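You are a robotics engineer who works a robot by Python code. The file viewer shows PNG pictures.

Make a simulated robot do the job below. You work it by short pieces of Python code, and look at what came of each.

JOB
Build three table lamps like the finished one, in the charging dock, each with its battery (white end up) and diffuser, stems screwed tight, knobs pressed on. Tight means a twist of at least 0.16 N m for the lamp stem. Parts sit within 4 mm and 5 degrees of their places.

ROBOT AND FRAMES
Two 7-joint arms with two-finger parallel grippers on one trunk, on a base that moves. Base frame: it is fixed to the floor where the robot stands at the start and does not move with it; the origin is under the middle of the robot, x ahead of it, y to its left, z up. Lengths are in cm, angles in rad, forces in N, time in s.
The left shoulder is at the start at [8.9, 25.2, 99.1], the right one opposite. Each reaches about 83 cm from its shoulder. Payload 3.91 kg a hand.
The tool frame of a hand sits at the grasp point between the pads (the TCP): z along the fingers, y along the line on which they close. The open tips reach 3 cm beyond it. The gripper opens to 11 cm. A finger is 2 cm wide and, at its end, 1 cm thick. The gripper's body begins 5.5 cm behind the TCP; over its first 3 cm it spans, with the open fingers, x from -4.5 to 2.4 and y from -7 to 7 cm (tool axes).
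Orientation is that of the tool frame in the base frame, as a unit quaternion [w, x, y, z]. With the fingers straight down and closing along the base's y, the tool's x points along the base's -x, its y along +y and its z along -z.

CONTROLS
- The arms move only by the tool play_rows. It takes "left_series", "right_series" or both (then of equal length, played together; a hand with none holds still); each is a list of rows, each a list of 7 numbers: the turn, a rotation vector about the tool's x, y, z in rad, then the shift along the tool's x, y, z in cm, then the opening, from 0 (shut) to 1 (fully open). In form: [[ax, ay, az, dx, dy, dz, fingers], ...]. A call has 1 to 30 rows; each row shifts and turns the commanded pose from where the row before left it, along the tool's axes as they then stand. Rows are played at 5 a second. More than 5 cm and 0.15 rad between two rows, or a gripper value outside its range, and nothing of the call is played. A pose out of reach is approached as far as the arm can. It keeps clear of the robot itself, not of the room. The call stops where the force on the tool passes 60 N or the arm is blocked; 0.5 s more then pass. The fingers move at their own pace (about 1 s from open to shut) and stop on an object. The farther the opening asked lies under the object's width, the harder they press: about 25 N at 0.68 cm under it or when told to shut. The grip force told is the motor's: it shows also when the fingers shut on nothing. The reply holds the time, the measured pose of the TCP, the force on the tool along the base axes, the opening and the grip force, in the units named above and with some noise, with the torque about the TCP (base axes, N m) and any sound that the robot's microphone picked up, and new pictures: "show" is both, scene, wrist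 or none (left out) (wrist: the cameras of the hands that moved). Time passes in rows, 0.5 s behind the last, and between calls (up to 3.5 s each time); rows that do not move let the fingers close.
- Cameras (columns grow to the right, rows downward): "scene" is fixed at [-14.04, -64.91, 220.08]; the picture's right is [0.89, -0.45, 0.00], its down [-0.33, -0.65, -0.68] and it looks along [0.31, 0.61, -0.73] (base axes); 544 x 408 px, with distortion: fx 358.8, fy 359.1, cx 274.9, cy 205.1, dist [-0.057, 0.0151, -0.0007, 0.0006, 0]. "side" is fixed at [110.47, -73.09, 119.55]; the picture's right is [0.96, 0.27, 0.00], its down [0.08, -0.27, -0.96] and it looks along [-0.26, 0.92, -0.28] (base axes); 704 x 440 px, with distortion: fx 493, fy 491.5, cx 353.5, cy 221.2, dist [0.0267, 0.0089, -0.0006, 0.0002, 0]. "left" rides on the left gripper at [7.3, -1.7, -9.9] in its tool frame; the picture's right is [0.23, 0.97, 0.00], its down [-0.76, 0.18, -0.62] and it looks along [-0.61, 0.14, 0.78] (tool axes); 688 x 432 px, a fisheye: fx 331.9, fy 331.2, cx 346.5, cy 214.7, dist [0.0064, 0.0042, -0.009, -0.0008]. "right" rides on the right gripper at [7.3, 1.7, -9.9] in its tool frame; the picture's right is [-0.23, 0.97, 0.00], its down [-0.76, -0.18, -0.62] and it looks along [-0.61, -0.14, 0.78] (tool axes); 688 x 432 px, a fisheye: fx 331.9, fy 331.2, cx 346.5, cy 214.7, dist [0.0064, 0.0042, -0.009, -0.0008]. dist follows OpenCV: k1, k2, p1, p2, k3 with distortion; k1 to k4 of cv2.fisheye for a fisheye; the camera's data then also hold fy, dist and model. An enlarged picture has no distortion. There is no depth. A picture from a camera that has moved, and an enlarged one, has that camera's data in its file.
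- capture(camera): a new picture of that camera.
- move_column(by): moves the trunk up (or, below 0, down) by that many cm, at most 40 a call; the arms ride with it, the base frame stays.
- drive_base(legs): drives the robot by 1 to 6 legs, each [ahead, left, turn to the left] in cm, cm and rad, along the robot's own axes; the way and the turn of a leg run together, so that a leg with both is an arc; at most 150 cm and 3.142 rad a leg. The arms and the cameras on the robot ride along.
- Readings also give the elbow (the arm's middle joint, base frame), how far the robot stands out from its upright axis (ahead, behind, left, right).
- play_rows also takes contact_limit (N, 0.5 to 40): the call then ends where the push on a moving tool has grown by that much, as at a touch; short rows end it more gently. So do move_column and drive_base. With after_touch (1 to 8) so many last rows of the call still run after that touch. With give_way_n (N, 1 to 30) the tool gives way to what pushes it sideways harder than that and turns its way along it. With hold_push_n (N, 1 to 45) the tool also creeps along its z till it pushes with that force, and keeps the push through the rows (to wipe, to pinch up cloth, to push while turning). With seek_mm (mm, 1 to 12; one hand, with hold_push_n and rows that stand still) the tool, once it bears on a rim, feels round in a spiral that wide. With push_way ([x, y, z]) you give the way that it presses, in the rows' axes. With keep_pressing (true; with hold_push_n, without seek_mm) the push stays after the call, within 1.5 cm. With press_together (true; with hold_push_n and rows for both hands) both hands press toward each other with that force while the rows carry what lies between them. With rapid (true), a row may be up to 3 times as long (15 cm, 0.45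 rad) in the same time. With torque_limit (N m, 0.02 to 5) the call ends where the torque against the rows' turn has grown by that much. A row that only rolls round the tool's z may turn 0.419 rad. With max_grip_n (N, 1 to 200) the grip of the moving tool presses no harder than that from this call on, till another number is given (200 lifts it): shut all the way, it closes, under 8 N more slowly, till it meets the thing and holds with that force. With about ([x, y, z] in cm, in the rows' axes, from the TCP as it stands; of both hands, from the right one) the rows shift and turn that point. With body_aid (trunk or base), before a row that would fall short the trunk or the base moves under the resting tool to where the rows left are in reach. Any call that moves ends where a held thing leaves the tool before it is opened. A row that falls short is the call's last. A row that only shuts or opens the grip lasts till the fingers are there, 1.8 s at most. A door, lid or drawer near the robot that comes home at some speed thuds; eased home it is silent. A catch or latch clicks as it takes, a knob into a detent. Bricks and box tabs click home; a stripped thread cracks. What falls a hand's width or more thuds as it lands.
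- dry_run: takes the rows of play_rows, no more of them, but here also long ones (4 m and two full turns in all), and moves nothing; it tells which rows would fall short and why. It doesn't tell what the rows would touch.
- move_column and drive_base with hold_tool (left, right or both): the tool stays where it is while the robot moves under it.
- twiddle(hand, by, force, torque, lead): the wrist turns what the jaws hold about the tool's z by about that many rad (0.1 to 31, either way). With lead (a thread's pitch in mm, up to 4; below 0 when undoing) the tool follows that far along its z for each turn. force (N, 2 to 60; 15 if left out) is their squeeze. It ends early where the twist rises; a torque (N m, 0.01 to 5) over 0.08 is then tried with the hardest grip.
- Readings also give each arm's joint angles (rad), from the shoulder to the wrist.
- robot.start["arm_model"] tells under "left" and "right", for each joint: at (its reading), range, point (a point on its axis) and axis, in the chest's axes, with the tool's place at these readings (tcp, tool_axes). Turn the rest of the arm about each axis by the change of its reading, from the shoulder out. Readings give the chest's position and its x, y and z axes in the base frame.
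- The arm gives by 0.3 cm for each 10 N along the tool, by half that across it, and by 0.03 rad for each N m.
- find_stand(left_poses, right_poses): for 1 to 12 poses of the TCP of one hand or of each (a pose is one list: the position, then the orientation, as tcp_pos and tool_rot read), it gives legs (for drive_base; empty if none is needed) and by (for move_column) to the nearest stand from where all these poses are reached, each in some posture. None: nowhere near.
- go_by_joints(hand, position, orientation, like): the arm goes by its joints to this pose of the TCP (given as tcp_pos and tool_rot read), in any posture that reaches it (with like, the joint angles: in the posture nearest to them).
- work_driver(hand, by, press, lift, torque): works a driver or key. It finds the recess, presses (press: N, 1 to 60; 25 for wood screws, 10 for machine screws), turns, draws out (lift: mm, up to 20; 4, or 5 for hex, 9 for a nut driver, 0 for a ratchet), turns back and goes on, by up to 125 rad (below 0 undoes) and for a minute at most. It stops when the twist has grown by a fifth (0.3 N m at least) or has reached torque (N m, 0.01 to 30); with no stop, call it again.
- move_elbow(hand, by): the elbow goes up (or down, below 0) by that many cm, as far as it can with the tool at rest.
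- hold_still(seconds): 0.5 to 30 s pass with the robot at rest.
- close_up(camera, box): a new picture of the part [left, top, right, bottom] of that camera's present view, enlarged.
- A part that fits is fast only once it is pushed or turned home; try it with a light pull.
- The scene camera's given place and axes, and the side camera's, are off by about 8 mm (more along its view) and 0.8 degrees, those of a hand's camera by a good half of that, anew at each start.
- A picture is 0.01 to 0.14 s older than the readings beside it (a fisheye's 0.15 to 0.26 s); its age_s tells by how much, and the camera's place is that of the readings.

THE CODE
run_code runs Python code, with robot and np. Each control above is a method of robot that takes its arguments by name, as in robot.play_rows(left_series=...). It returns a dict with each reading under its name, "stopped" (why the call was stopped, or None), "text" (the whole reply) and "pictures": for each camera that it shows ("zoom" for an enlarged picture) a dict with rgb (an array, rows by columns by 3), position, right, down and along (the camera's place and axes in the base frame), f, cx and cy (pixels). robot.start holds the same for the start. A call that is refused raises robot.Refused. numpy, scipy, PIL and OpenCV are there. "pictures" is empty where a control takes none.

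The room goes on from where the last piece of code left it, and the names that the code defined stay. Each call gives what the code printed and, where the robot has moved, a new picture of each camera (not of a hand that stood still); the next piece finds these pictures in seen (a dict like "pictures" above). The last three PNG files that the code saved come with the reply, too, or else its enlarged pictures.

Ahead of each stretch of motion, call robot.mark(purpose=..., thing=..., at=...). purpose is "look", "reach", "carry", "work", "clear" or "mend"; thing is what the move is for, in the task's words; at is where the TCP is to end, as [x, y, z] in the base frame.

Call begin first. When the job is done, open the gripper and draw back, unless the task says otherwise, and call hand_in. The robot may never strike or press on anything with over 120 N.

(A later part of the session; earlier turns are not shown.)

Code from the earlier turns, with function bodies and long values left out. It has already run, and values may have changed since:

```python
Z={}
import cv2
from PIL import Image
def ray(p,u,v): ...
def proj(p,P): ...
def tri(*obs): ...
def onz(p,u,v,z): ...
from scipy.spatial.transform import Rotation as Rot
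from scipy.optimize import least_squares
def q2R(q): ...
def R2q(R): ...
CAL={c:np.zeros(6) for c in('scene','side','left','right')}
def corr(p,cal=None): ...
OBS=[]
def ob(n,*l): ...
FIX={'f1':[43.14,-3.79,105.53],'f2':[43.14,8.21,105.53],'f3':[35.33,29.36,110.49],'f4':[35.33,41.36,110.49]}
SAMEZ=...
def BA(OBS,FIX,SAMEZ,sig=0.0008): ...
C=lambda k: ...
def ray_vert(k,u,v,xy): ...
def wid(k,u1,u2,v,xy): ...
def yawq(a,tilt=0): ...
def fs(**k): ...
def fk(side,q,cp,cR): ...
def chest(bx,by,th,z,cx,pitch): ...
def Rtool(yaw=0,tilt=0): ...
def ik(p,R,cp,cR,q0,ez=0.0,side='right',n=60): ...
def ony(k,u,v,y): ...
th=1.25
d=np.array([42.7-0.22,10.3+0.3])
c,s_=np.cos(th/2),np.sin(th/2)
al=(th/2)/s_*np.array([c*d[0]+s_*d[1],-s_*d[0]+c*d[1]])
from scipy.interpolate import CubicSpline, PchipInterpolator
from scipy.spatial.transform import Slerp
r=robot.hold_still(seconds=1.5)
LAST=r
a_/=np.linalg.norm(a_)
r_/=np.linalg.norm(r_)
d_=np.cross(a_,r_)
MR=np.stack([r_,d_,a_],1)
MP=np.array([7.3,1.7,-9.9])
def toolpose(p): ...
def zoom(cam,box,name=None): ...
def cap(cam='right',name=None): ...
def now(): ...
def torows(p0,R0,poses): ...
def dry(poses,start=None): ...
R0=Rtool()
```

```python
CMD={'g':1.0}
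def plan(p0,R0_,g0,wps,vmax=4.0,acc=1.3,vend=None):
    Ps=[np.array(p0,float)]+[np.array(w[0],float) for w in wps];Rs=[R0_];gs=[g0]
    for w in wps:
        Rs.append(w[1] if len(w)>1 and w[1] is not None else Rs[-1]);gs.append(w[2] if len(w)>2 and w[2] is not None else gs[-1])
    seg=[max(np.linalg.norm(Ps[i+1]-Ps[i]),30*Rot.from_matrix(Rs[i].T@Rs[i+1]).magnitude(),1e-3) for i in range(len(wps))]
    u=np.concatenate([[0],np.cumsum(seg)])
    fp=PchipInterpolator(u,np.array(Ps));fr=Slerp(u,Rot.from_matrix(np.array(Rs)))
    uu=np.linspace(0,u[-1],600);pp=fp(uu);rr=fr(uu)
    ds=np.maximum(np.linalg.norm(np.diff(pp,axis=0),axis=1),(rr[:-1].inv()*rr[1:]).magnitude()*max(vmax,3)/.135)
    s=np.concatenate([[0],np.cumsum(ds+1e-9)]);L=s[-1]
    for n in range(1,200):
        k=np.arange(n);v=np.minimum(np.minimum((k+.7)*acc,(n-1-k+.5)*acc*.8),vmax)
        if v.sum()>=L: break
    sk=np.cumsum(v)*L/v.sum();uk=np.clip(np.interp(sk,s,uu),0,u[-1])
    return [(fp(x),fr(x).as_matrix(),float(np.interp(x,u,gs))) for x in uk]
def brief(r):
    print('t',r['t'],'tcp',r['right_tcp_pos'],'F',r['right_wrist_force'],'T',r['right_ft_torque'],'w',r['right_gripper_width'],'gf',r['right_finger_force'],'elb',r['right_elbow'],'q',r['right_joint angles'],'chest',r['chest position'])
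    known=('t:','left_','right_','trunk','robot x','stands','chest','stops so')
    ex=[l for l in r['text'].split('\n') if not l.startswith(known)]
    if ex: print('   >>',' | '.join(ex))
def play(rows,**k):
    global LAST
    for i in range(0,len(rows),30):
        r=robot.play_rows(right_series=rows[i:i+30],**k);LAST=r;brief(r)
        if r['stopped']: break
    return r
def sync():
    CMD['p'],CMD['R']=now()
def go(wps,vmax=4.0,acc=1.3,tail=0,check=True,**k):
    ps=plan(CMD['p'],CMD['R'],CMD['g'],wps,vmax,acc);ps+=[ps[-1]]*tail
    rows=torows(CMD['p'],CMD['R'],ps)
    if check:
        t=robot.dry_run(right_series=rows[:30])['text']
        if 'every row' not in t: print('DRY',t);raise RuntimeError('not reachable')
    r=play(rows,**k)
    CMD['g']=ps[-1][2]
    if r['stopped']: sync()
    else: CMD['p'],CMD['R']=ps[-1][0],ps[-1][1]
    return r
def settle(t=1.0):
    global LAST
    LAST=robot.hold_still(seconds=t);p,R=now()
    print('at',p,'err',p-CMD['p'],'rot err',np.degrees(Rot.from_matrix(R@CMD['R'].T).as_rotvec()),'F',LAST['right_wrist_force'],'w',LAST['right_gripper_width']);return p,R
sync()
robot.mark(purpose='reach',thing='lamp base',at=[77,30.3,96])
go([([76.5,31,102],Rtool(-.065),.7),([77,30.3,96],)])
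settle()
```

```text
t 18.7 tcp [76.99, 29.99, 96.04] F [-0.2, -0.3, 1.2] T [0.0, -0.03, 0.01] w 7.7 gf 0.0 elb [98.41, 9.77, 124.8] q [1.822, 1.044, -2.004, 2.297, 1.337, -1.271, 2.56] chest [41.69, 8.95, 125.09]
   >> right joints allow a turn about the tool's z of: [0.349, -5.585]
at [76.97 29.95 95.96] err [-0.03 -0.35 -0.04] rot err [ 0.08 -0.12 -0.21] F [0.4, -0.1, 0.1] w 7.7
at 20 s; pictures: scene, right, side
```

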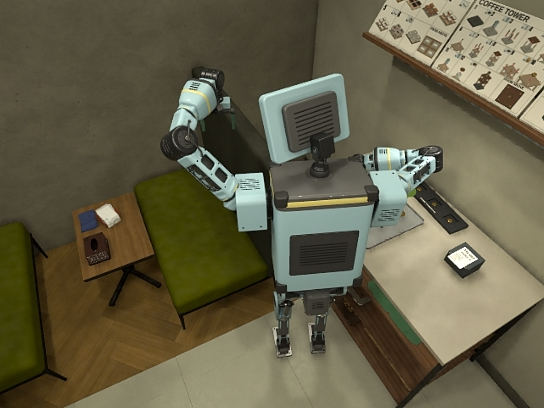

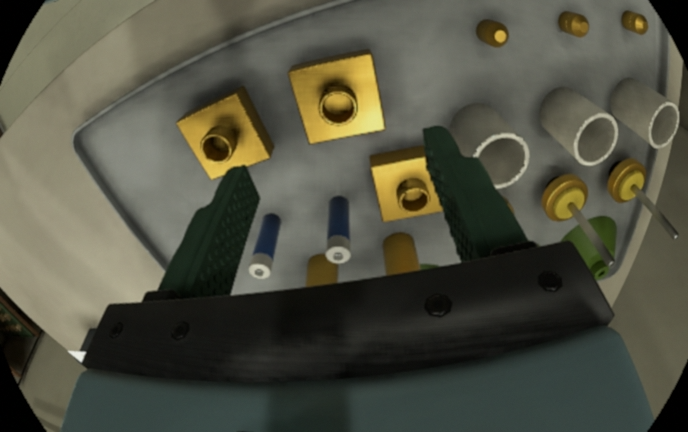

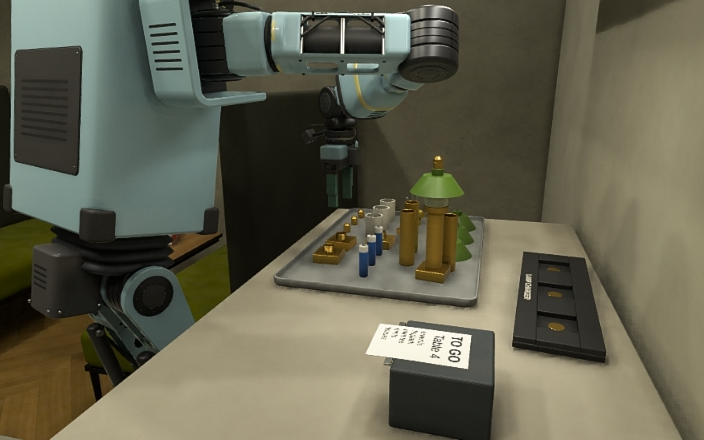

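```python
def zat(P,rad,name=None,cam='right',minpx=None):
    # enlarged picture around the world point P, covering +-rad cm
    full=corr(cap(cam)) ;P=np.array(P,float)
    uv=proj(full,P)[0];h=max(rad/np.linalg.norm(P-full['position'])*full['f'],minpx or 20)
    H,W=full['rgb'].shape[:2]
    return zoom(cam,[max(0,uv[0]-h),max(0,uv[1]-h),min(W,uv[0]+h),min(H,uv[1]+h)],name)
zoom('right',[270,35,410,175],'r5');zoom('right',[165,75,305,215],'r6');zoom('right',[350,100,540,290],'r7')
for k in('r5','r6','r7'): print(Z[k]['f'],Z[k]['cx'],Z[k]['cy'])
```

```text
1394.8 376.0 856.1
1308.3 852.1 672.1
1013.1 -11.0 418.8
at 20 s; pictures: 092_zoom.png, 093_zoom.png, 094_zoom.png
```

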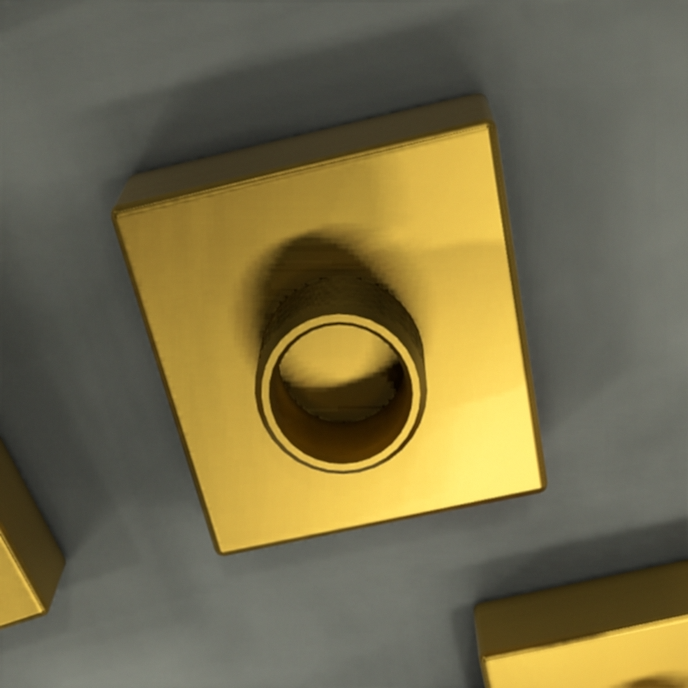

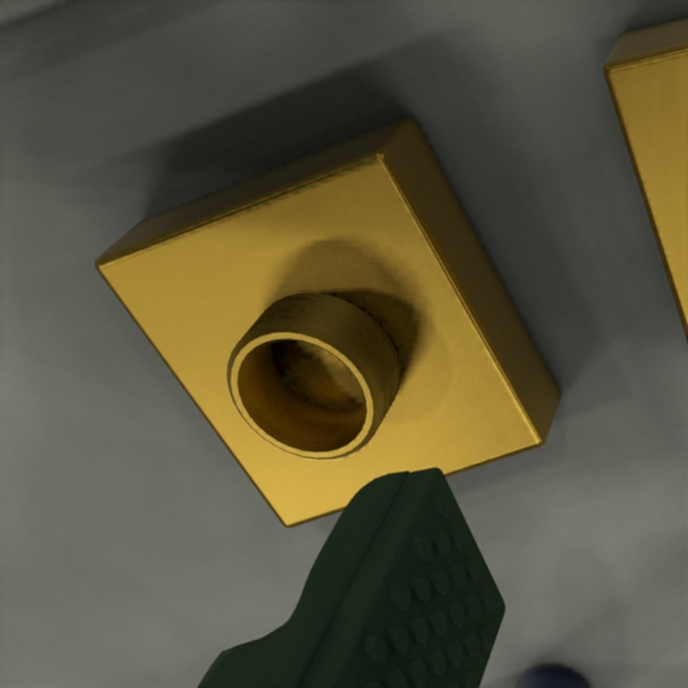

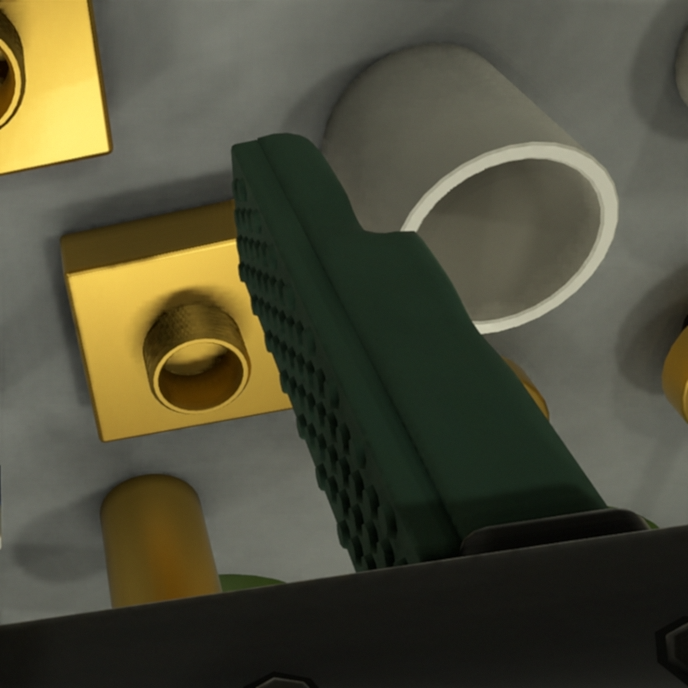

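```python
from scipy.ndimage import map_coordinates, gaussian_filter
def tool2w(p,v): return p['tp']+p['tR']@np.array(v,float)
def save(name,img,gain=1.0,gamma=1.0):
    a=(np.clip(img.astype(float)*gain/255,0,1)**gamma*255).astype(np.uint8);Image.fromarray(a).save(name)
def circ(p,c,r,dr=.15,pol=0,arc=None,ch=None,iters=3,fixr=False,n=120):
    """fit a level circle near centre c, radius r; pol +1: brighter outside, -1: darker outside"""
    q=corr(p);img=p['rgb'].astype(float);g=img.mean(2) if ch is None else img@np.array(ch,float)
    g=gaussian_filter(g,.8);c=np.array(c,float);H,W=g.shape
    th=np.linspace(0,2*np.pi,n,endpoint=False) if arc is None else np.radians(np.linspace(arc[0],arc[1],n))
    U=np.stack([np.cos(th),np.sin(th),0*th],1)
    for it in range(iters):
        rs=r+np.linspace(-dr,dr,61)
        X=c+U[:,None,:]*rs[None,:,None];uv=proj(q,X.reshape(-1,3))
        V=map_coordinates(g,[uv[:,1],uv[:,0]],order=1,cval=np.nan).reshape(n,-1)
        G=np.gradient(V,axis=1);G=np.nan_to_num(abs(G) if pol==0 else G*pol)
        j=G[:,1:-1].argmax(1)+1;i=np.arange(n);w=G[i,j]
        # centroid round the peak
        Wt=np.clip(G-.6*w[:,None],0,None)*(abs(np.arange(61)[None]-j[:,None])<10);re=(Wt*rs).sum(1)/(Wt.sum(1)+1e-9)
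        ok=(w>.25*np.percentile(w,75))&(Wt.sum(1)>0);E=(c+U*re[:,None])[ok]
        s=least_squares(lambda x:(np.hypot(E[:,0]-x[0],E[:,1]-x[1])-(r if fixr else x[2])),[c[0],c[1],r],loss='cauchy',f_scale=.015)
        c[:2]=s.x[:2];r=r if fixr else s.x[2];dr=max(dr*.6,.07)
    inl=abs(s.fun)<.03
    return dict(c=c,r=r,uv=proj(q,c)[0],E=proj(q,E),inl=inl,frac=inl.sum()/n,rms=float(np.sqrt((s.fun[inl]**2).mean())) if inl.any() else 9)
def tiles(items,name,size=230,cols=4,gamma=.8):
    ims=[]
    for p,f,lab in items:
        E=f['E'];cen=(E.max(0)+E.min(0))/2;h=max((E.max(0)-E.min(0)).max()*.75,14);k=size/2/h
        M=np.array([[k,0,size/2-k*cen[0]],[0,k,size/2-k*cen[1]]]);im=cv2.warpAffine(p['rgb'],M,(size,size),flags=cv2.INTER_CUBIC)
        im=((im/255.)**gamma*255).astype(np.uint8)
        for e,o in list(zip(E,f['inl']))[::3]: cv2.circle(im,tuple(int(round(x)) for x in M@[e[0],e[1],1]),1,(0,255,255) if o else (255,0,0),-1)
        cv2.putText(im,lab,(3,12),0,.42,(255,255,255),1);ims.append(im)
    while len(ims)%cols and len(ims)>cols: ims.append(ims[0]*0)
    Image.fromarray(np.vstack([np.hstack(ims[i:i+cols]) for i in range(0,len(ims),cols)])).save(name)
a=zoom('right',[205,155,275,225],'rf1');b=zoom('right',[405,115,475,185],'rf2')
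save('f1.png',a['rgb'],1.6,.7);save('f2.png',b['rgb'],1.6,.7)
zoom('right',[230,180,370,300],'r8');zoom('right',[460,0,660,70],'r9');zoom('right',[540,70,688,290],'r10')
save('f3.png',np.hstack([Z[k]['rgb'] for k in('r8','r9','r10')]))
print([ (Z[k]['f'],Z[k]['rgb'].shape) for k in('rf1','rf2','r8','r9','r10')])
```

```text
[(2566.5, (688, 688, 3)), (2566.5, (688, 688, 3)), (1539.9, (688, 688, 3)), (390.2, (688, 688, 3)), (272.5, (688, 688, 3))]
at 20 s; pictures: f1.png, f2.png
```

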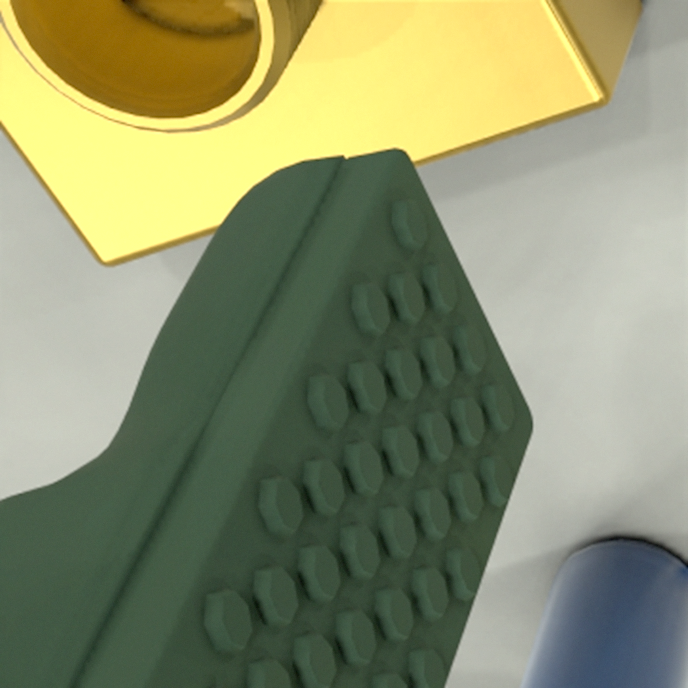

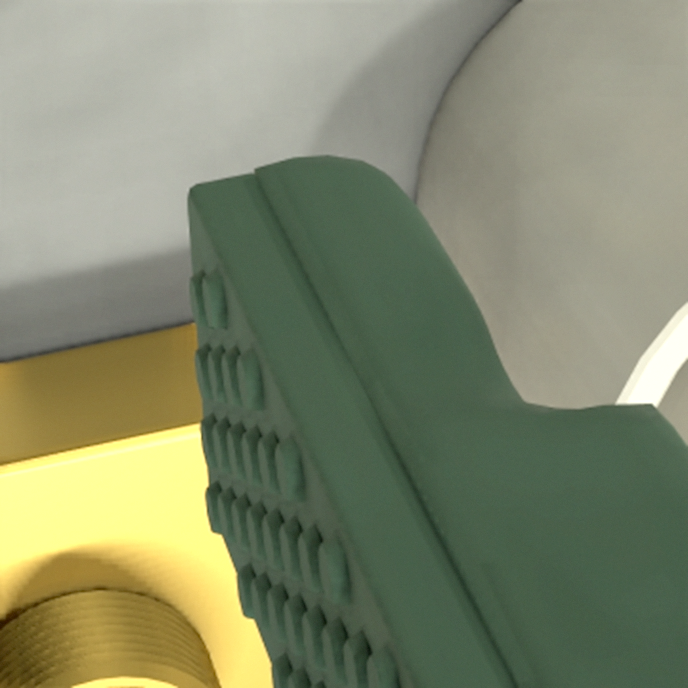

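```python
O2=[]
def ob2(k,**d):
    for n,(u,v) in d.items(): O2.append((n,k,u,v))
ob2('r3',base2=(225,66),base3=(183,241),dif1=(301,322),dif2=(421,447),dif3=(521,553),knob1=(447,260),knob2=(540,371),knob3=(621,469),rod1=(163,438),rod2=(294,556),bat3=(12,143))
ob2('r4',bat2=(378,450),base1=(438,398))
ob2('r5',base2=(341,393));ob2('r6',base1=(302,392));ob2('r7',base3=(200,375),dif1=(510,238))
cap('right','rh')
ob2('rh',bat2=(260,271),bat3=(338,256),knob1=(501,38),dif2=(597,140),dif3=(664,126),rod1=(612,265),rod2=(676,235))
FING=[('rf1',405,146,[1,-3.89,3]),('rf1',537,427,[-1,-3.89,3]),('rf2',188,187,[1,3.89,3])]
def BA2(O,FING,groups,sig=.0006,sf=.03,pose_sig=None):
    names=sorted(n for n in {o[0] for o in O} if len({tuple(np.round(Z[o[1]]['position'],0)) for o in O if o[0]==n})>1)
    O=[o for o in O if o[0] in names]
    X0=[tri(*[(corr(Z[k]),u,v) for n,k,u,v in O if n==m])[0] for m in names]
    def res(x):
        cal=dict(CAL);cal['right']=x[:6];PP={m:x[6+3*i:9+3*i] for i,m in enumerate(names)};r=[];cc={}
        for n,k,u,v in O:
            if k not in cc: cc[k]=corr(Z[k],cal)
            r+=list((proj(cc[k],PP[n])[0]-[u,v])/Z[k]['f']/max(sig,.5/Z[k]['f']))
        for k,u,v,t in FING:
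            r+=list((proj(corr(Z[k],cal),tool2w(Z[k],t))[0]-[u,v])/Z[k]['f']*14/sf)
        r+=list(x[:3]/.4)+list(x[3:6]/.008)
        for g in groups:
            g=[m for m in g if m in PP]
            for m in g[1:]: r.append((PP[m][2]-PP[g[0]][2])/.02)
        return np.array(r)
    s=least_squares(res,np.concatenate([CAL['right']]+X0),loss='soft_l1')
    sd=np.sqrt(np.diag(np.linalg.inv(s.jac.T@s.jac)))
    print('cost',round(s.cost,1),'cal',s.x[:3],np.degrees(s.x[3:6]),'sd',sd[:3],np.degrees(sd[3:6]))
    print('finger res',s.fun[2*len(O):2*len(O)+2*len(FING)]*sf)
    for i,o in enumerate(O):
        if abs(s.fun[2*i:2*i+2]).max()>2: print('  bad',o[:2],s.fun[2*i:2*i+2])
    return s.x[:6],{m:s.x[6+3*i:9+3*i] for i,m in enumerate(names)}
c6,P2=BA2(O2,FING,SAMEZ,sig=.0015);CAL['right']=c6
for k in P2: print(k,P2[k])
```

```text
cost 123.3 cal [-0.36  0.19  0.39] [-0.33  0.14 -1.07] sd [0.05 0.06 0.07] [0.11 0.18 0.29]
finger res [-0.   -0.02  0.01  0.02 -0.   -0.  ]
  bad ('rod1', 'r3') [58.7   0.24]
  bad ('rod2', 'r3') [ 32.13 -24.38]
base1 [77.18 20.88 85.47]
base2 [77.08 29.92 85.47]
base3 [85.57 33.34 85.47]
bat2 [86.76 20.57 88.38]
bat3 [86.79 27.   88.38]
dif1 [82.25 39.57 87.74]
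dif2 [82.21 47.47 87.74]
dif3 [82.14 55.38 87.74]
knob1 [75.02 41.49 84.32]
rod1 [83.38 42.31 97.09]
rod2 [83.07 47.43 97.09]
at 20 s; pictures: none, as the robot has not moved
```

```python
O2=[o for o in O2 if not(o[1]=='rh' and o[0].startswith('rod'))];ob2('rh',rod2=(612,265))
c6,P2=BA2(O2,FING,SAMEZ,sig=.0015);CAL['right']=c6
items=[];O3=[]
def meas(n,k,r,pol,dr=.15,**kw):
    f=circ(Z[k],P2[n],r,dr=dr,pol=pol,**kw);items.append((Z[k],f,f"{n} {k} r{f['r']:.3f} {f['frac']:.2f}"));O3.append((n,k,*f['uv']));return f
for n in('dif2','dif3'): zat(P2[n],3,'h'+n)
for n in('bat2','bat3','knob1'): zat(P2[n],2,'h'+n)
for n,k in[('base2','r3'),('base3','r3'),('base1','r4'),('base2','r5'),('base1','r6'),('base3','r7')]: meas(n,k,1.0,1)
for n,k in[('dif1','r3'),('dif2','r3'),('dif3','r3'),('dif1','r7'),('dif2','hdif2'),('dif3','hdif3')]: meas(n,k,1.85,1,dr=.25)
for n,k in[('bat3','r3'),('bat3','hbat3'),('knob1','r3'),('knob1','hknob1')]: meas(n,k,.35,1 if n[0]=='b' else -1)
tiles(items,'t.png')
```

```text
cost 8.2 cal [-0.31  0.31  0.44] [-0.09 -0.18 -0.53] sd [0.05 0.06 0.07] [0.1  0.17 0.29]
finger res [-0.    0.    0.03  0.03 -0.02 -0.03]
  bad ('dif1', 'r3') [2.67 0.91]
at 20 s; pictures: t.png
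```

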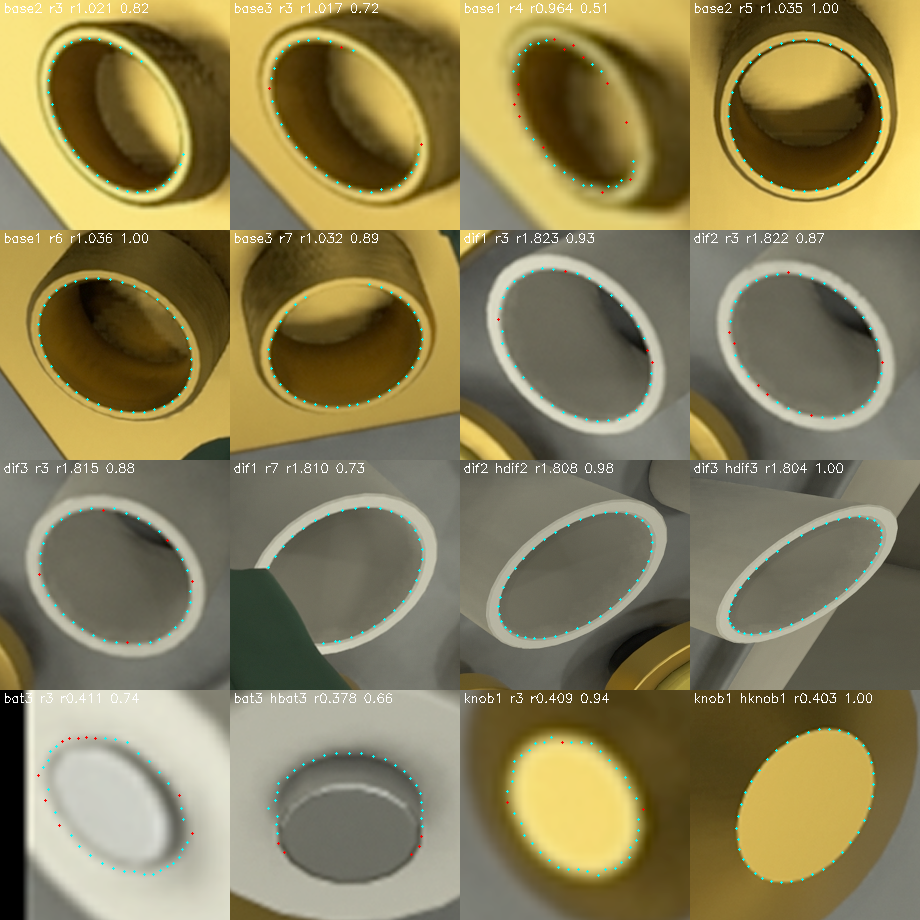

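```python
O3=[o for o in O3 if o[0] not in('bat3','base1')]
items=[]
for n in('knob2','knob3'):
    P2[n]=onz(C('r3'),*{'knob2':(540,371),'knob3':(621,469)}[n],P2['knob1'][2]);zat(P2[n],2,'h'+n)
    meas(n,'r3',.4,-1);meas(n,'h'+n,.4,-1,dr=.3)
c6,P3=BA2(O3,FING,SAMEZ,sig=.0005);CAL['right']=c6
for k in P3: print(k,P3[k])
def line_edge(p,A,B,nrm,dr=.15,pol=0,n=50,ch=None):
    q=corr(p);img=p['rgb'].astype(float);g=gaussian_filter(img.mean(2) if ch is None else img@np.array(ch,float),.8)
    t=np.linspace(0,1,n)[:,None];X0=np.array(A)*(1-t)+np.array(B)*t;rs=np.linspace(-dr,dr,61)
    X=X0[:,None]+np.array(nrm)[None,None]*rs[None,:,None];uv=proj(q,X.reshape(-1,3))
    V=map_coordinates(g,[uv[:,1],uv[:,0]],order=1,cval=np.nan).reshape(n,-1);G=np.gradient(V,axis=1);G=np.nan_to_num(abs(G) if pol==0 else G*pol)
    j=G[:,1:-1].argmax(1)+1;w=G[np.arange(n),j];ok=w>.25*np.percentile(w,75)
    return (X0+np.array(nrm)*rs[j][:,None])[ok]
def square(p,c,yaw,h,pol=-1,dr=.25,sides=range(4),span=.8,**kw):
    c=np.array(c,float)
    for it in range(3):
        E=[];K=[]
        for k in sides:
            a=yaw+k*np.pi/2;nn=np.array([np.cos(a),np.sin(a),0]);tt=np.array([-nn[1],nn[0],0])
            e=line_edge(p,c+nn*h-tt*h*span,c+nn*h+tt*h*span,nn,dr,pol,**kw);E+=list(e);K+=[k]*len(e)
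        E=np.array(E);K=np.array(K)
        s=least_squares(lambda x:(E[:,0]-x[0])*np.cos(x[2]+K*np.pi/2)+(E[:,1]-x[1])*np.sin(x[2]+K*np.pi/2)-x[3],[c[0],c[1],yaw,h],loss='cauchy',f_scale=.015)
        c[:2]=s.x[:2];yaw,h=s.x[2:];dr=max(.08,dr*.6)
    inl=abs(s.fun)<.03
    return dict(c=c,yaw=yaw,h=h,E=proj(corr(p),E),inl=inl,frac=inl.mean())
zb=P3['base2'][2]
for n,k,y0 in[('base2','r5',-.065),('base1','r6',.05),('base3','r7',-.045)]:
    f=circ(Z[k],[*P2[n][:2],zb],1.03,pol=1);print(n,'nipple',f['c'],f['r'])
    for dz in(1.3,1.4,1.5):
        g=square(Z[k],f['c']-[0,0,dz],y0,2.75);print('  ',g['c'],round(np.degrees(g['yaw']),2),round(g['h'],3),g['frac'])
    items.append((Z[k],g,n))
tiles(items,'t.png')
```

```text
cost 5.8 cal [-0.32  0.29  0.43] [-0.15 -0.11 -0.61] sd [0.05 0.03 0.07] [0.05 0.09 0.17]
finger res [-0.    0.    0.02  0.03 -0.02 -0.03]
  bad ('knob3', 'r3') [-2.77  0.19]
base2 [77.15 29.87 85.43]
base3 [85.77 33.25 85.43]
dif1 [82.54 39.45 87.59]
dif2 [82.48 47.47 87.59]
dif3 [82.41 55.48 87.6 ]
knob1 [75.02 41.41 84.42]
knob2 [74.96 48.43 84.43]
knob3 [74.98 55.39 84.41]
base2 nipple [77.15 29.87 85.43] 1.0414796793582117
   [77.07 29.91 84.13] -4.3 2.719 0.75
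   [77.08 29.87 84.03] -4.27 2.709 0.75
   [77.14 29.88 83.93] -4.31 2.744 0.75
base1 nipple [77.22 20.79 85.43] 1.0415849482161839
   [77.17 20.87 84.13] 2.61 2.692 0.9217877094972067
   [77.2  20.82 84.03] 2.62 2.704 0.9217877094972067
   [77.24 20.76 83.93] 2.61 2.717 0.9217877094972067
base3 nipple [85.77 33.25 85.43] 1.0378531016736823
   [85.63 33.28 84.13] -3.13 2.715 0.7679558011049724
   [85.71 33.28 84.03] -3.13 2.728 0.7569060773480663
   [85.78 33.29 83.93] -3.12 2.741 0.7679558011049724
at 20 s; pictures: t.png
```

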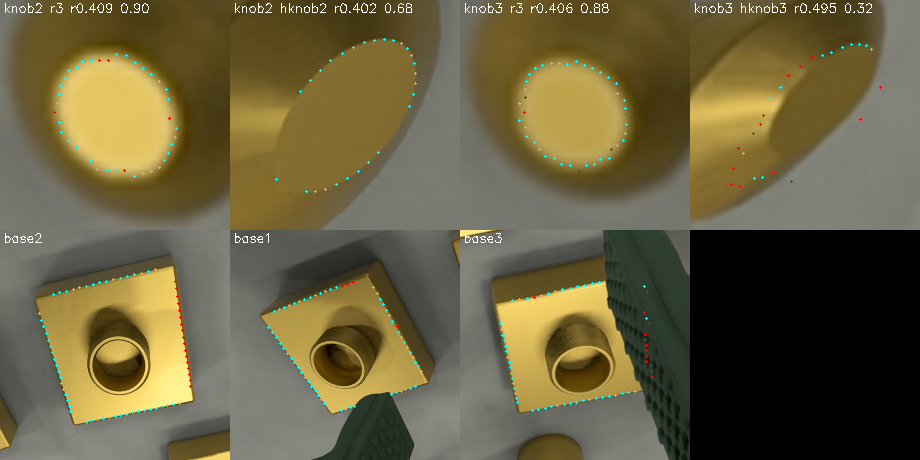

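```python
O3=[o for o in O3 if o[0]!='knob3']
c6,P3=BA2(O3,FING,SAMEZ,sig=.0005);CAL['right']=c6
# refit the two fixed cameras on the hand camera's points
FIX2={k:list(v) for k,v in P3.items()};FIX2['base1']=[77.22,20.79,85.43]
OB=[o for o in OBS if Z[o[1]]['cam'] in('scene','side') and o[0] not in FIX]
for n,(u,v) in dict(bat1=(314,388),bat2=(378,450),bat3=(430,501),stem1=(339,511),stem2=(411,566),dock3=(339,622),lampknob=(119,509)).items(): OB.append((n,'r4',u,v))
OB+=[('rod1','r3',163,438),('rod2','r3',294,556),('shade2','r3',160,543),('shade3','r3',310,666),('bat3','r3',12,143)]
cnt={};[cnt.__setitem__(o[0],cnt.get(o[0],0)+1) for o in OB];OB=[o for o in OB if cnt[o[0]]>1 or o[0] in FIX2]
def BAfix(OB,FIXP,groups,cams=('scene','side')):
    names=sorted({o[0] for o in OB}-set(FIXP));X0=[tri(*[(corr(Z[k]),u,v) for n,k,u,v in OB if n==m])[0] for m in names];nc=6*len(cams)
    def un(x):
        cal=dict(CAL);cal.update({c:x[6*i:6*i+6] for i,c in enumerate(cams)});PP={m:x[nc+3*i:nc+3+3*i] for i,m in enumerate(names)};PP.update({k:np.array(v) for k,v in FIXP.items()});return cal,PP
    def res(x):
        cal,PP=un(x);r=[];cc={}
        for n,k,u,v in OB:
            if k not in cc: cc[k]=corr(Z[k],cal)
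            r+=list((proj(cc[k],PP[n])[0]-[u,v])/Z[k]['f']/max(.0004,.8/Z[k]['f']))
        for c in cams: r+=list(cal[c][:3]/1.)+list(cal[c][3:]/.012)
        for g in groups:
            g=[m for m in g if m in PP]
            for m in g[1:]: r.append((PP[m][2]-PP[g[0]][2])/.02)
        return np.array(r)
    s=least_squares(res,np.concatenate([CAL[c] for c in cams]+X0),loss='soft_l1');cal,PP=un(s.x);print('cost',s.cost,[(c,cal[c][:3],np.degrees(cal[c][3:])) for c in cams]);return cal,PP
cal,P=BAfix(OB,FIX2,SAMEZ);CAL.update(cal)
for k in P: print(k,P[k])
p=zoom('side',[505,300,615,370],'s11')
```

```text
cost 3.4 cal [-0.33  0.29  0.43] [-0.15 -0.1  -0.61] sd [0.05 0.03 0.07] [0.06 0.1  0.17]
finger res [-0.    0.    0.02  0.03 -0.02 -0.03]
cost 34.607103011683535 [('scene', array([ 1.  , -1.06,  0.33]), array([ 0.49, -0.07,  0.07])), ('side', array([-0.23, -0.56, -0.89]), array([0.44, 0.37, 0.32]))]
bat1 [86.79 13.88 88.54]
bat2 [86.74 20.43 88.54]
bat3 [86.69 26.91 88.54]
dock1 [120.72   0.59  82.65]
dock2 [121.66  13.2   82.65]
dock3 [122.63  25.72  82.66]
knob3 [74.9  55.29 84.45]
lampknob [ 99.97  17.11 105.74]
rod1 [90.57 39.49 92.48]
rod2 [90.51 47.5  92.48]
shade2 [101.59  42.67  86.42]
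shade3 [101.42  53.71  86.42]
stem1 [93.7  22.89 93.5 ]
stem2 [93.13 30.94 93.51]
tabFL [64.98 65.22 81.77]
base2 [77.14 29.88 85.46]
base3 [85.74 33.25 85.46]
dif1 [82.54 39.45 87.6 ]
dif2 [82.48 47.46 87.6 ]
dif3 [82.41 55.47 87.6 ]
knob1 [75.01 41.4  84.45]
knob2 [74.96 48.41 84.45]
base1 [77.22 20.79 85.43]
at 20 s; pictures: 115_zoom.png
```

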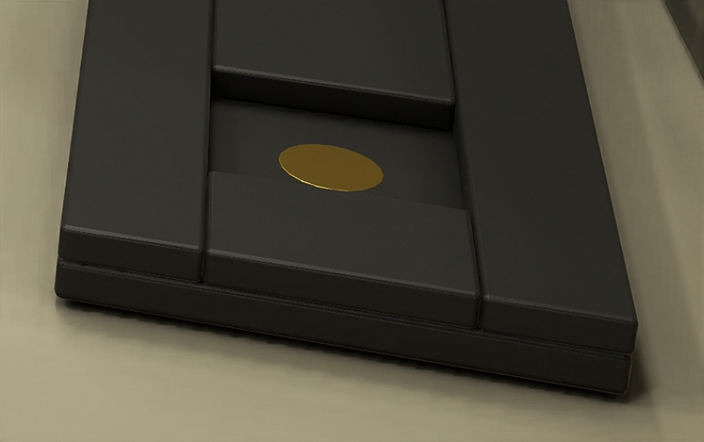

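```python
sync()
tgt=[77.14,29.88,86.1]
robot.mark(purpose='reach',thing='lamp base',at=tgt)
go([([77.14,29.88,90],Rtool(np.radians(-4.3)),.66),(tgt,)],vmax=3)
def grip(g=0.0,**k):
    r=play([[0,0,0,0,0,0,g]],**k);CMD['g']=g;return r
p,R=now();print(p)
save('a.png',zat(p-[0,0,2],5,'g1')['rgb'],1.2,.8)
```

```text
t 21.4 tcp [77.03, 30.23, 86.1] F [1.1, 0.2, 0.3] T [-0.02, 0.0, -0.03] w 7.3 gf 0.2 elb [97.6, 12.47, 120.68] q [1.644, 0.946, -2.11, 2.143, 1.126, -1.093, 2.604] chest [41.75, 8.96, 125.03]
   >> right joints allow a turn about the tool's z of: [0.349, -5.76]
[77.05 30.15 86.23]
at 21 s; pictures: scene, right, side, a.png
```

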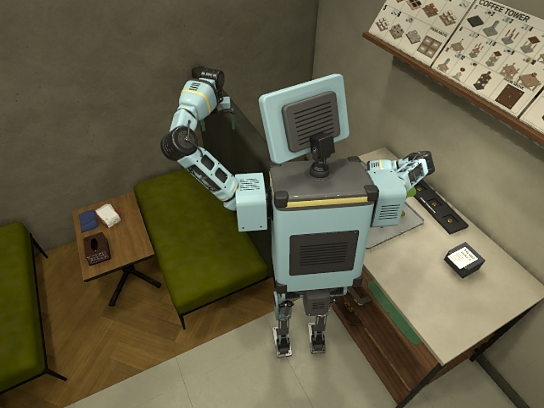

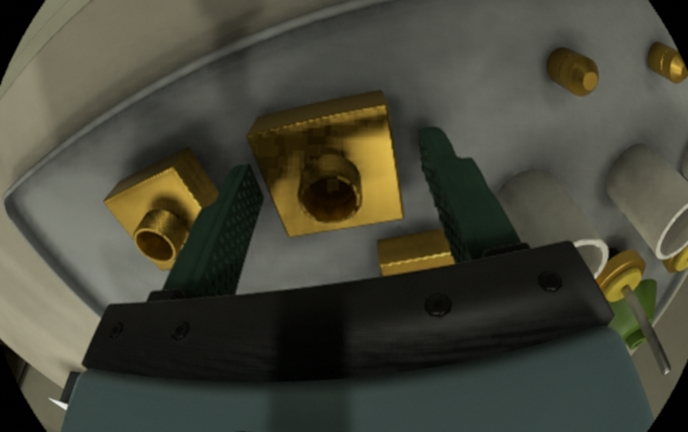

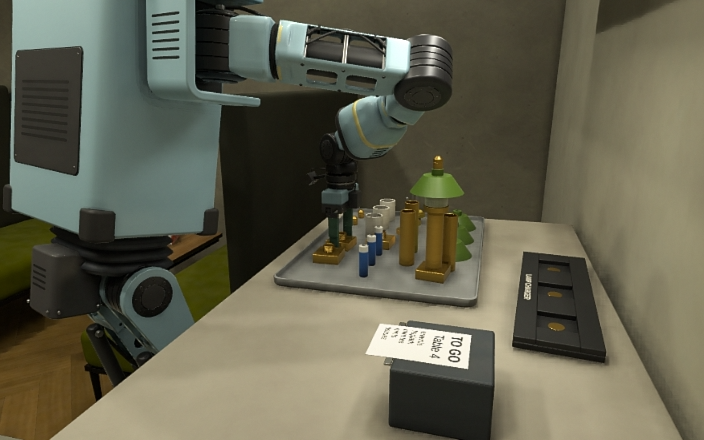

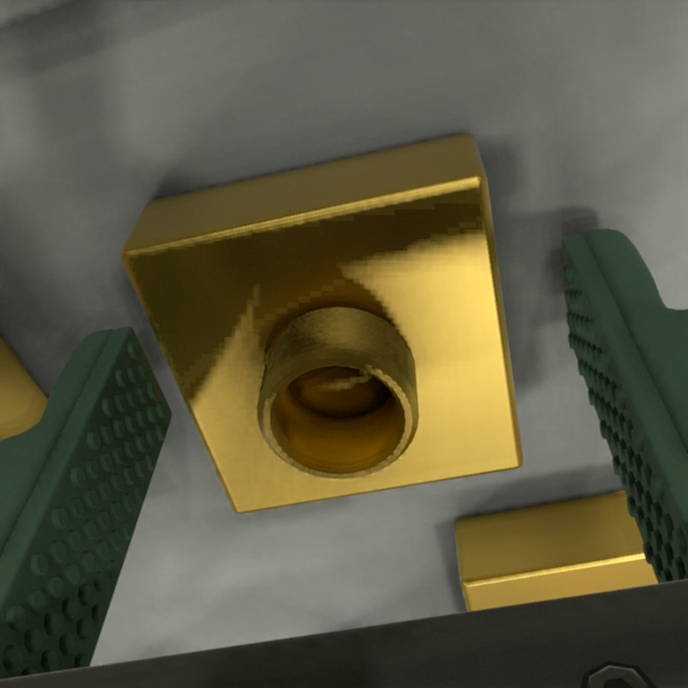

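```python
CMD['p']=CMD['p']+[.03,.35,.04];CMD['R']=Rot.from_rotvec(np.radians([-.08,.12,.21])).as_matrix()@CMD['R']
grip(0.0);settle(.5)
p=zat(CMD['p']-[0,0,2],4.5,'g2')
f=circ(p,[77.1,30.1,85.44],1.04,dr=.25,pol=1);g=square(p,f['c']-[0,0,1.43],np.radians(-4.3),2.76,sides=[0,2,3])
print(f['c'],f['r'],g['c'],np.degrees(g['yaw']),g['h'])
print('in tool',p['tR'].T@(f['c']-p['tp']),'tool yaw',np.degrees(np.arctan2(-p['tR'][0,1],p['tR'][1,1])))
tiles([(p,f,'n'),(p,g,'b')],'t.png',size=400)
```

```text
t 22.3 tcp [77.03, 30.23, 86.08] F [-0.1, -0.9, 0.3] T [-0.05, -0.03, 0.03] w 5.59 gf 25.2 elb [97.37, 12.79, 120.49] q [1.644, 0.944, -2.108, 2.136, 1.141, -1.094, 2.594] chest [41.75, 8.96, 125.03]
   >> right joints allow a turn about the tool's z of: [0.349, -5.76]
at [76.99 30.33 86.08] err [-0.18  0.1  -0.06] rot err [-0.36  0.1   0.15] F [-0.3, 0.4, -0.4] w 5.59
[77.19 30.25 85.44] 1.0784704312223463 [77.06 30.29 84.01] -3.799575603141906 2.7363739351261787
in tool [-0.2  -0.05  0.64] tool yaw -3.9355896306085536
at 23 s; pictures: scene, right, side, t.png
```

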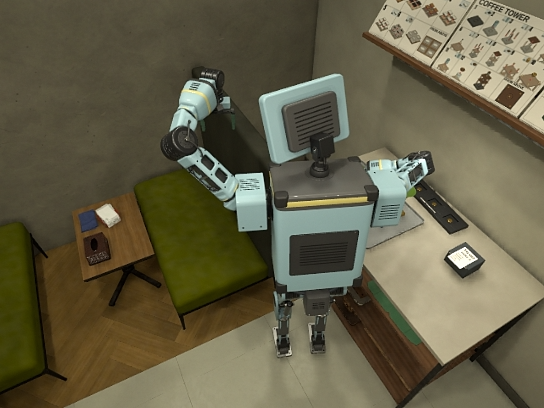

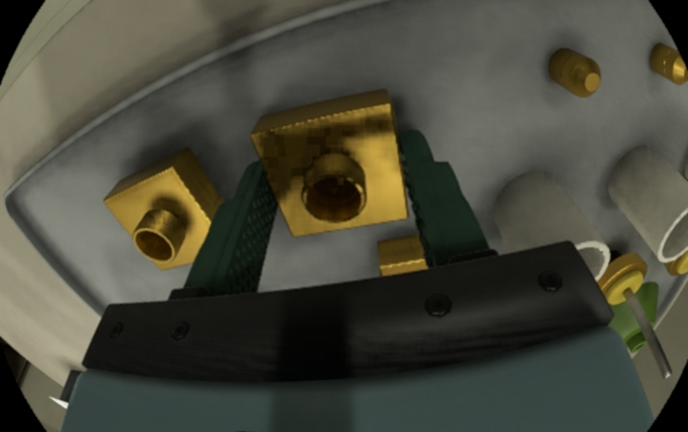

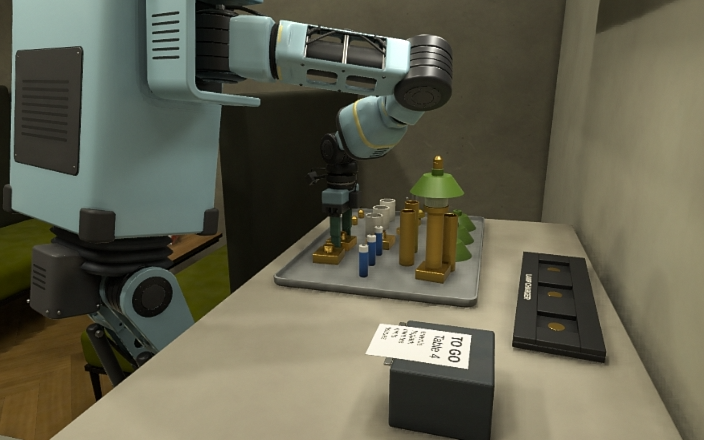

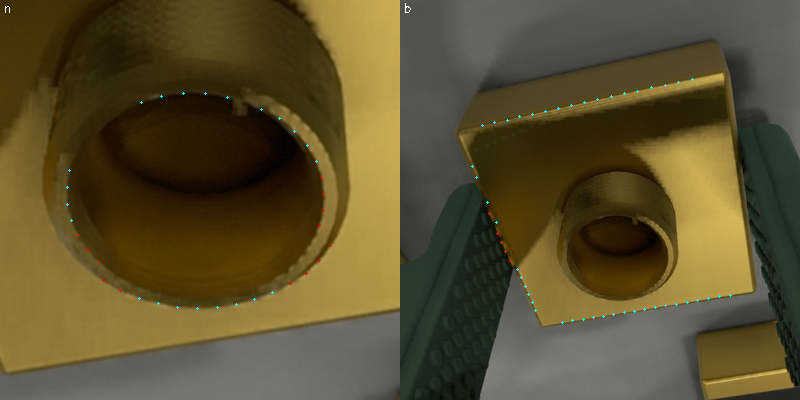

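```python
RD=Rtool(np.radians(-4.35))
robot.mark(purpose='carry',thing='lamp base',at=[122.6,25.7,86.75])
go([([77.3,30.6,92],RD),([82,33,102],),([103,34,104],),([119,28,101],),([122.6,25.7,96],)])
settle(1.0)
a=zat([122.6,25.7,83.5],5,'d3a');b=zat([121.66,13.2,83.5],5,'d2a')
save('a.png',a['rgb'],2,.7);save('b.png',b['rgb'],2,.7)
```

```text
t 27.5 tcp [122.79, 25.63, 95.86] F [0.6, -0.6, -3.4] T [0.0, -0.01, -0.01] w 5.59 gf 24.7 elb [98.99, 7.84, 122.59] q [1.679, 1.115, -1.908, 0.689, 1.866, -1.29, 0.826] chest [41.61, 8.84, 125.21]
   >> right joints allow a turn about the tool's z of: [2.094, -3.84]
at [122.55  25.71  95.9 ] err [-0.05  0.01 -0.1 ] rot err [ 0.05 -0.17  0.02] F [0.0, -0.3, -2.9] w 5.59
at 28 s; pictures: scene, right, side, a.png, b.png
```

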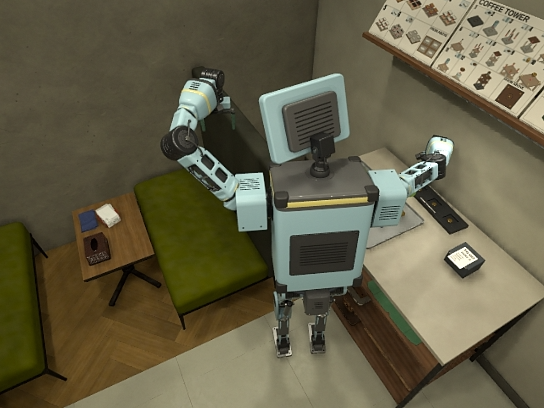

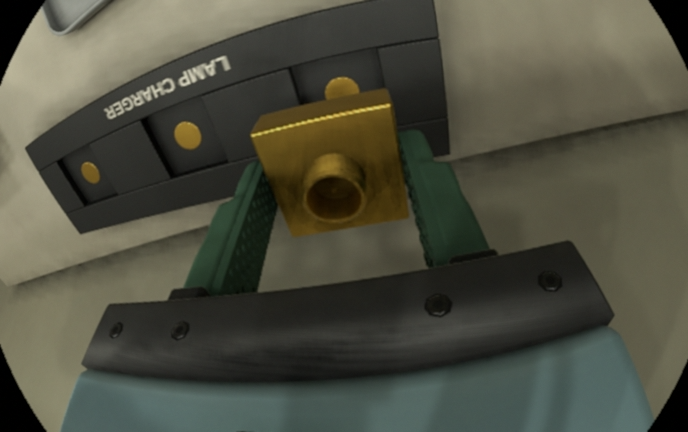

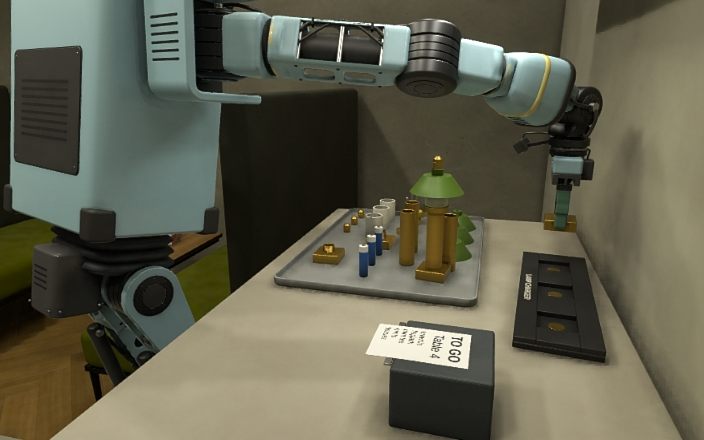

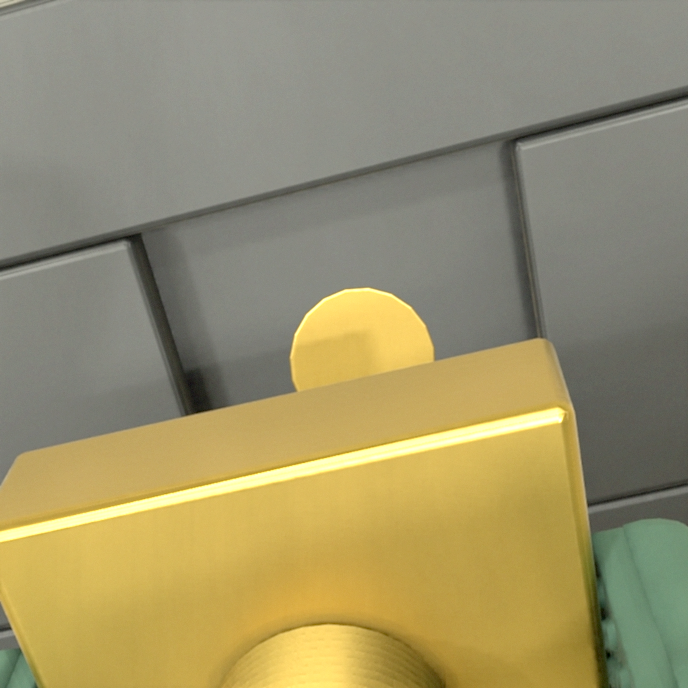

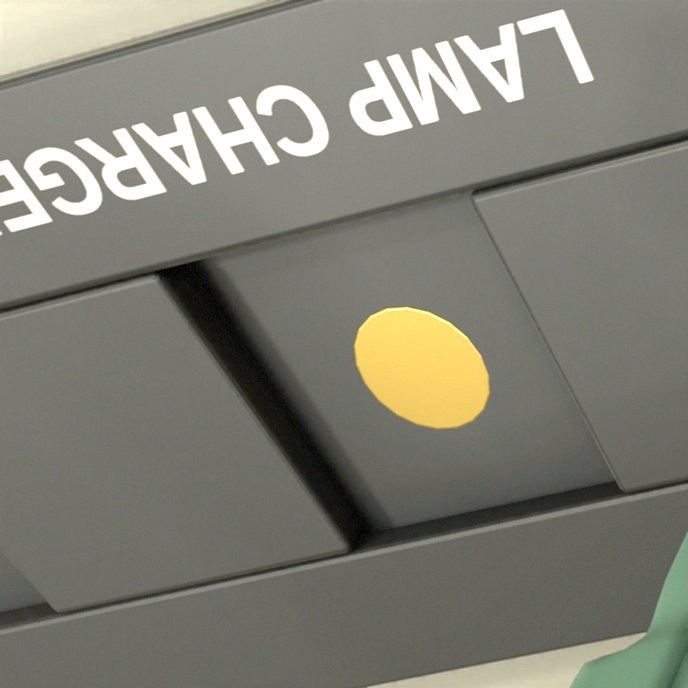

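```python
zat([120.72,.59,82.65],3,'d1a');items=[]
RG=[1,.5,-1.5]
for z in(82.5,82.65,82.8):
  for k,c,arc in[('d1a',[120.72,.59],None),('d2a',[121.66,13.2],None),('d3a',[122.63,25.72],(75,285))]:
    f=circ(Z[k],[*c,z],1.1,dr=.5,pol=-1,arc=arc,ch=RG,iters=4);print(z,k,f['c'],round(f['r'],3),f['frac'])
    if z==82.65: items.append((Z[k],f,k));P[k]=f['c']
print('yaw',np.degrees(np.arctan2(-(P['d3a']-P['d1a'])[0],(P['d3a']-P['d1a'])[1])))
for k,pts in[('d2a',[(158,275),(472,194),(620,490),(350,551)]),('d3a',[(133,238),(511,143)])]:
    X=np.array([onz(C(k),u,v,83.5) for u,v in pts]);print(X,X.mean(0))
p=zat(CMD['p']-[0,0,2],4.5,'g3');c=tool2w(p,[-.12,-.04,2.07])
g=square(p,c,np.radians(-4.3),2.76,sides=[0,2,3]);print('held',p['tR'].T@(g['c']-p['tp']),np.degrees(g['yaw']),g['h'])
items.append((p,g,'held'));tiles(items,'t.png')
```

```text
82.5 d1a [120.86   0.36  82.5 ] 1.22 1.0
82.5 d2a [121.79  13.12  82.5 ] 1.22 1.0
82.5 d3a [122.72  25.89  82.5 ] 1.217 0.95
82.65 d1a [120.83   0.55  82.65] 1.212 1.0
82.65 d2a [121.75  13.22  82.65] 1.212 1.0
82.65 d3a [122.68  25.91  82.65] 1.209 0.95
82.8 d1a [120.8    0.73  82.8 ] 1.204 1.0
82.8 d2a [121.71  13.32  82.8 ] 1.204 1.0
82.8 d3a [122.63  25.92  82.8 ] 1.201 0.95
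yaw -4.165417065172857
[[118.7   10.47  83.5 ]
 [119.1   16.46  83.5 ]
 [124.79  15.94  83.5 ]
 [124.43  10.05  83.5 ]] [121.76  13.23  83.5 ]
[[119.6   23.22  83.5 ]
 [120.03  29.03  83.5 ]] [119.82  26.13  83.5 ]
held [-0.13 -0.03  2.07] -4.426037643494084 2.7882947404417133
at 28 s; pictures: t.png
```

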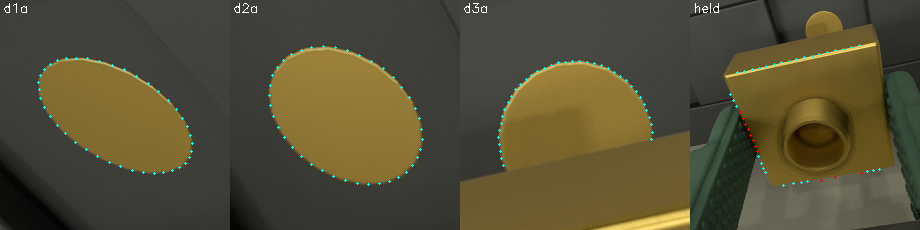

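```python
RD=Rtool(np.radians(-4.17))
go([([122.51,25.95,92],RD),([122.51,25.95,88.3],)],vmax=2.5)
p,R=settle(1.0)
a=zat([121.5,25.9,83.5],4.5,'d3b');save('a.png',a['rgb'],2,.7)
def tp_(v,p=None,R=None):
    if p is None: p,R=now()
    return p+R@np.array(v,float)
print('base bottom',tp_([-.13,-.03,4.07]))
f=circ(zat([121.72,13.3,82.8],3,'d2b'),[121.72,13.3,82.8],1.2,dr=.4,pol=-1,ch=RG);print(f['c'],f['r'],f['frac'])
```

```text
t 30.1 tcp [122.58, 25.52, 88.25] F [0.2, -0.6, -3.1] T [0.0, -0.01, 0.0] w 5.59 gf 25.4 elb [97.38, 10.97, 117.69] q [1.457, 0.977, -1.885, 0.447, 2.023, -1.183, 0.693] chest [41.77, 8.91, 125.17]
   >> right joints allow a turn about the tool's z of: [2.269, -3.665]
at [122.59  25.54  88.12] err [ 0.08 -0.41 -0.18] rot err [-0.11 -0.06 -0.22] F [-0.5, -0.2, -2.6] w 5.59
base bottom [122.72  25.49  84.05]
[121.83  13.24  82.8 ] 1.2029967992234727 1.0
at 31 s; pictures: scene, right, side, a.png
```

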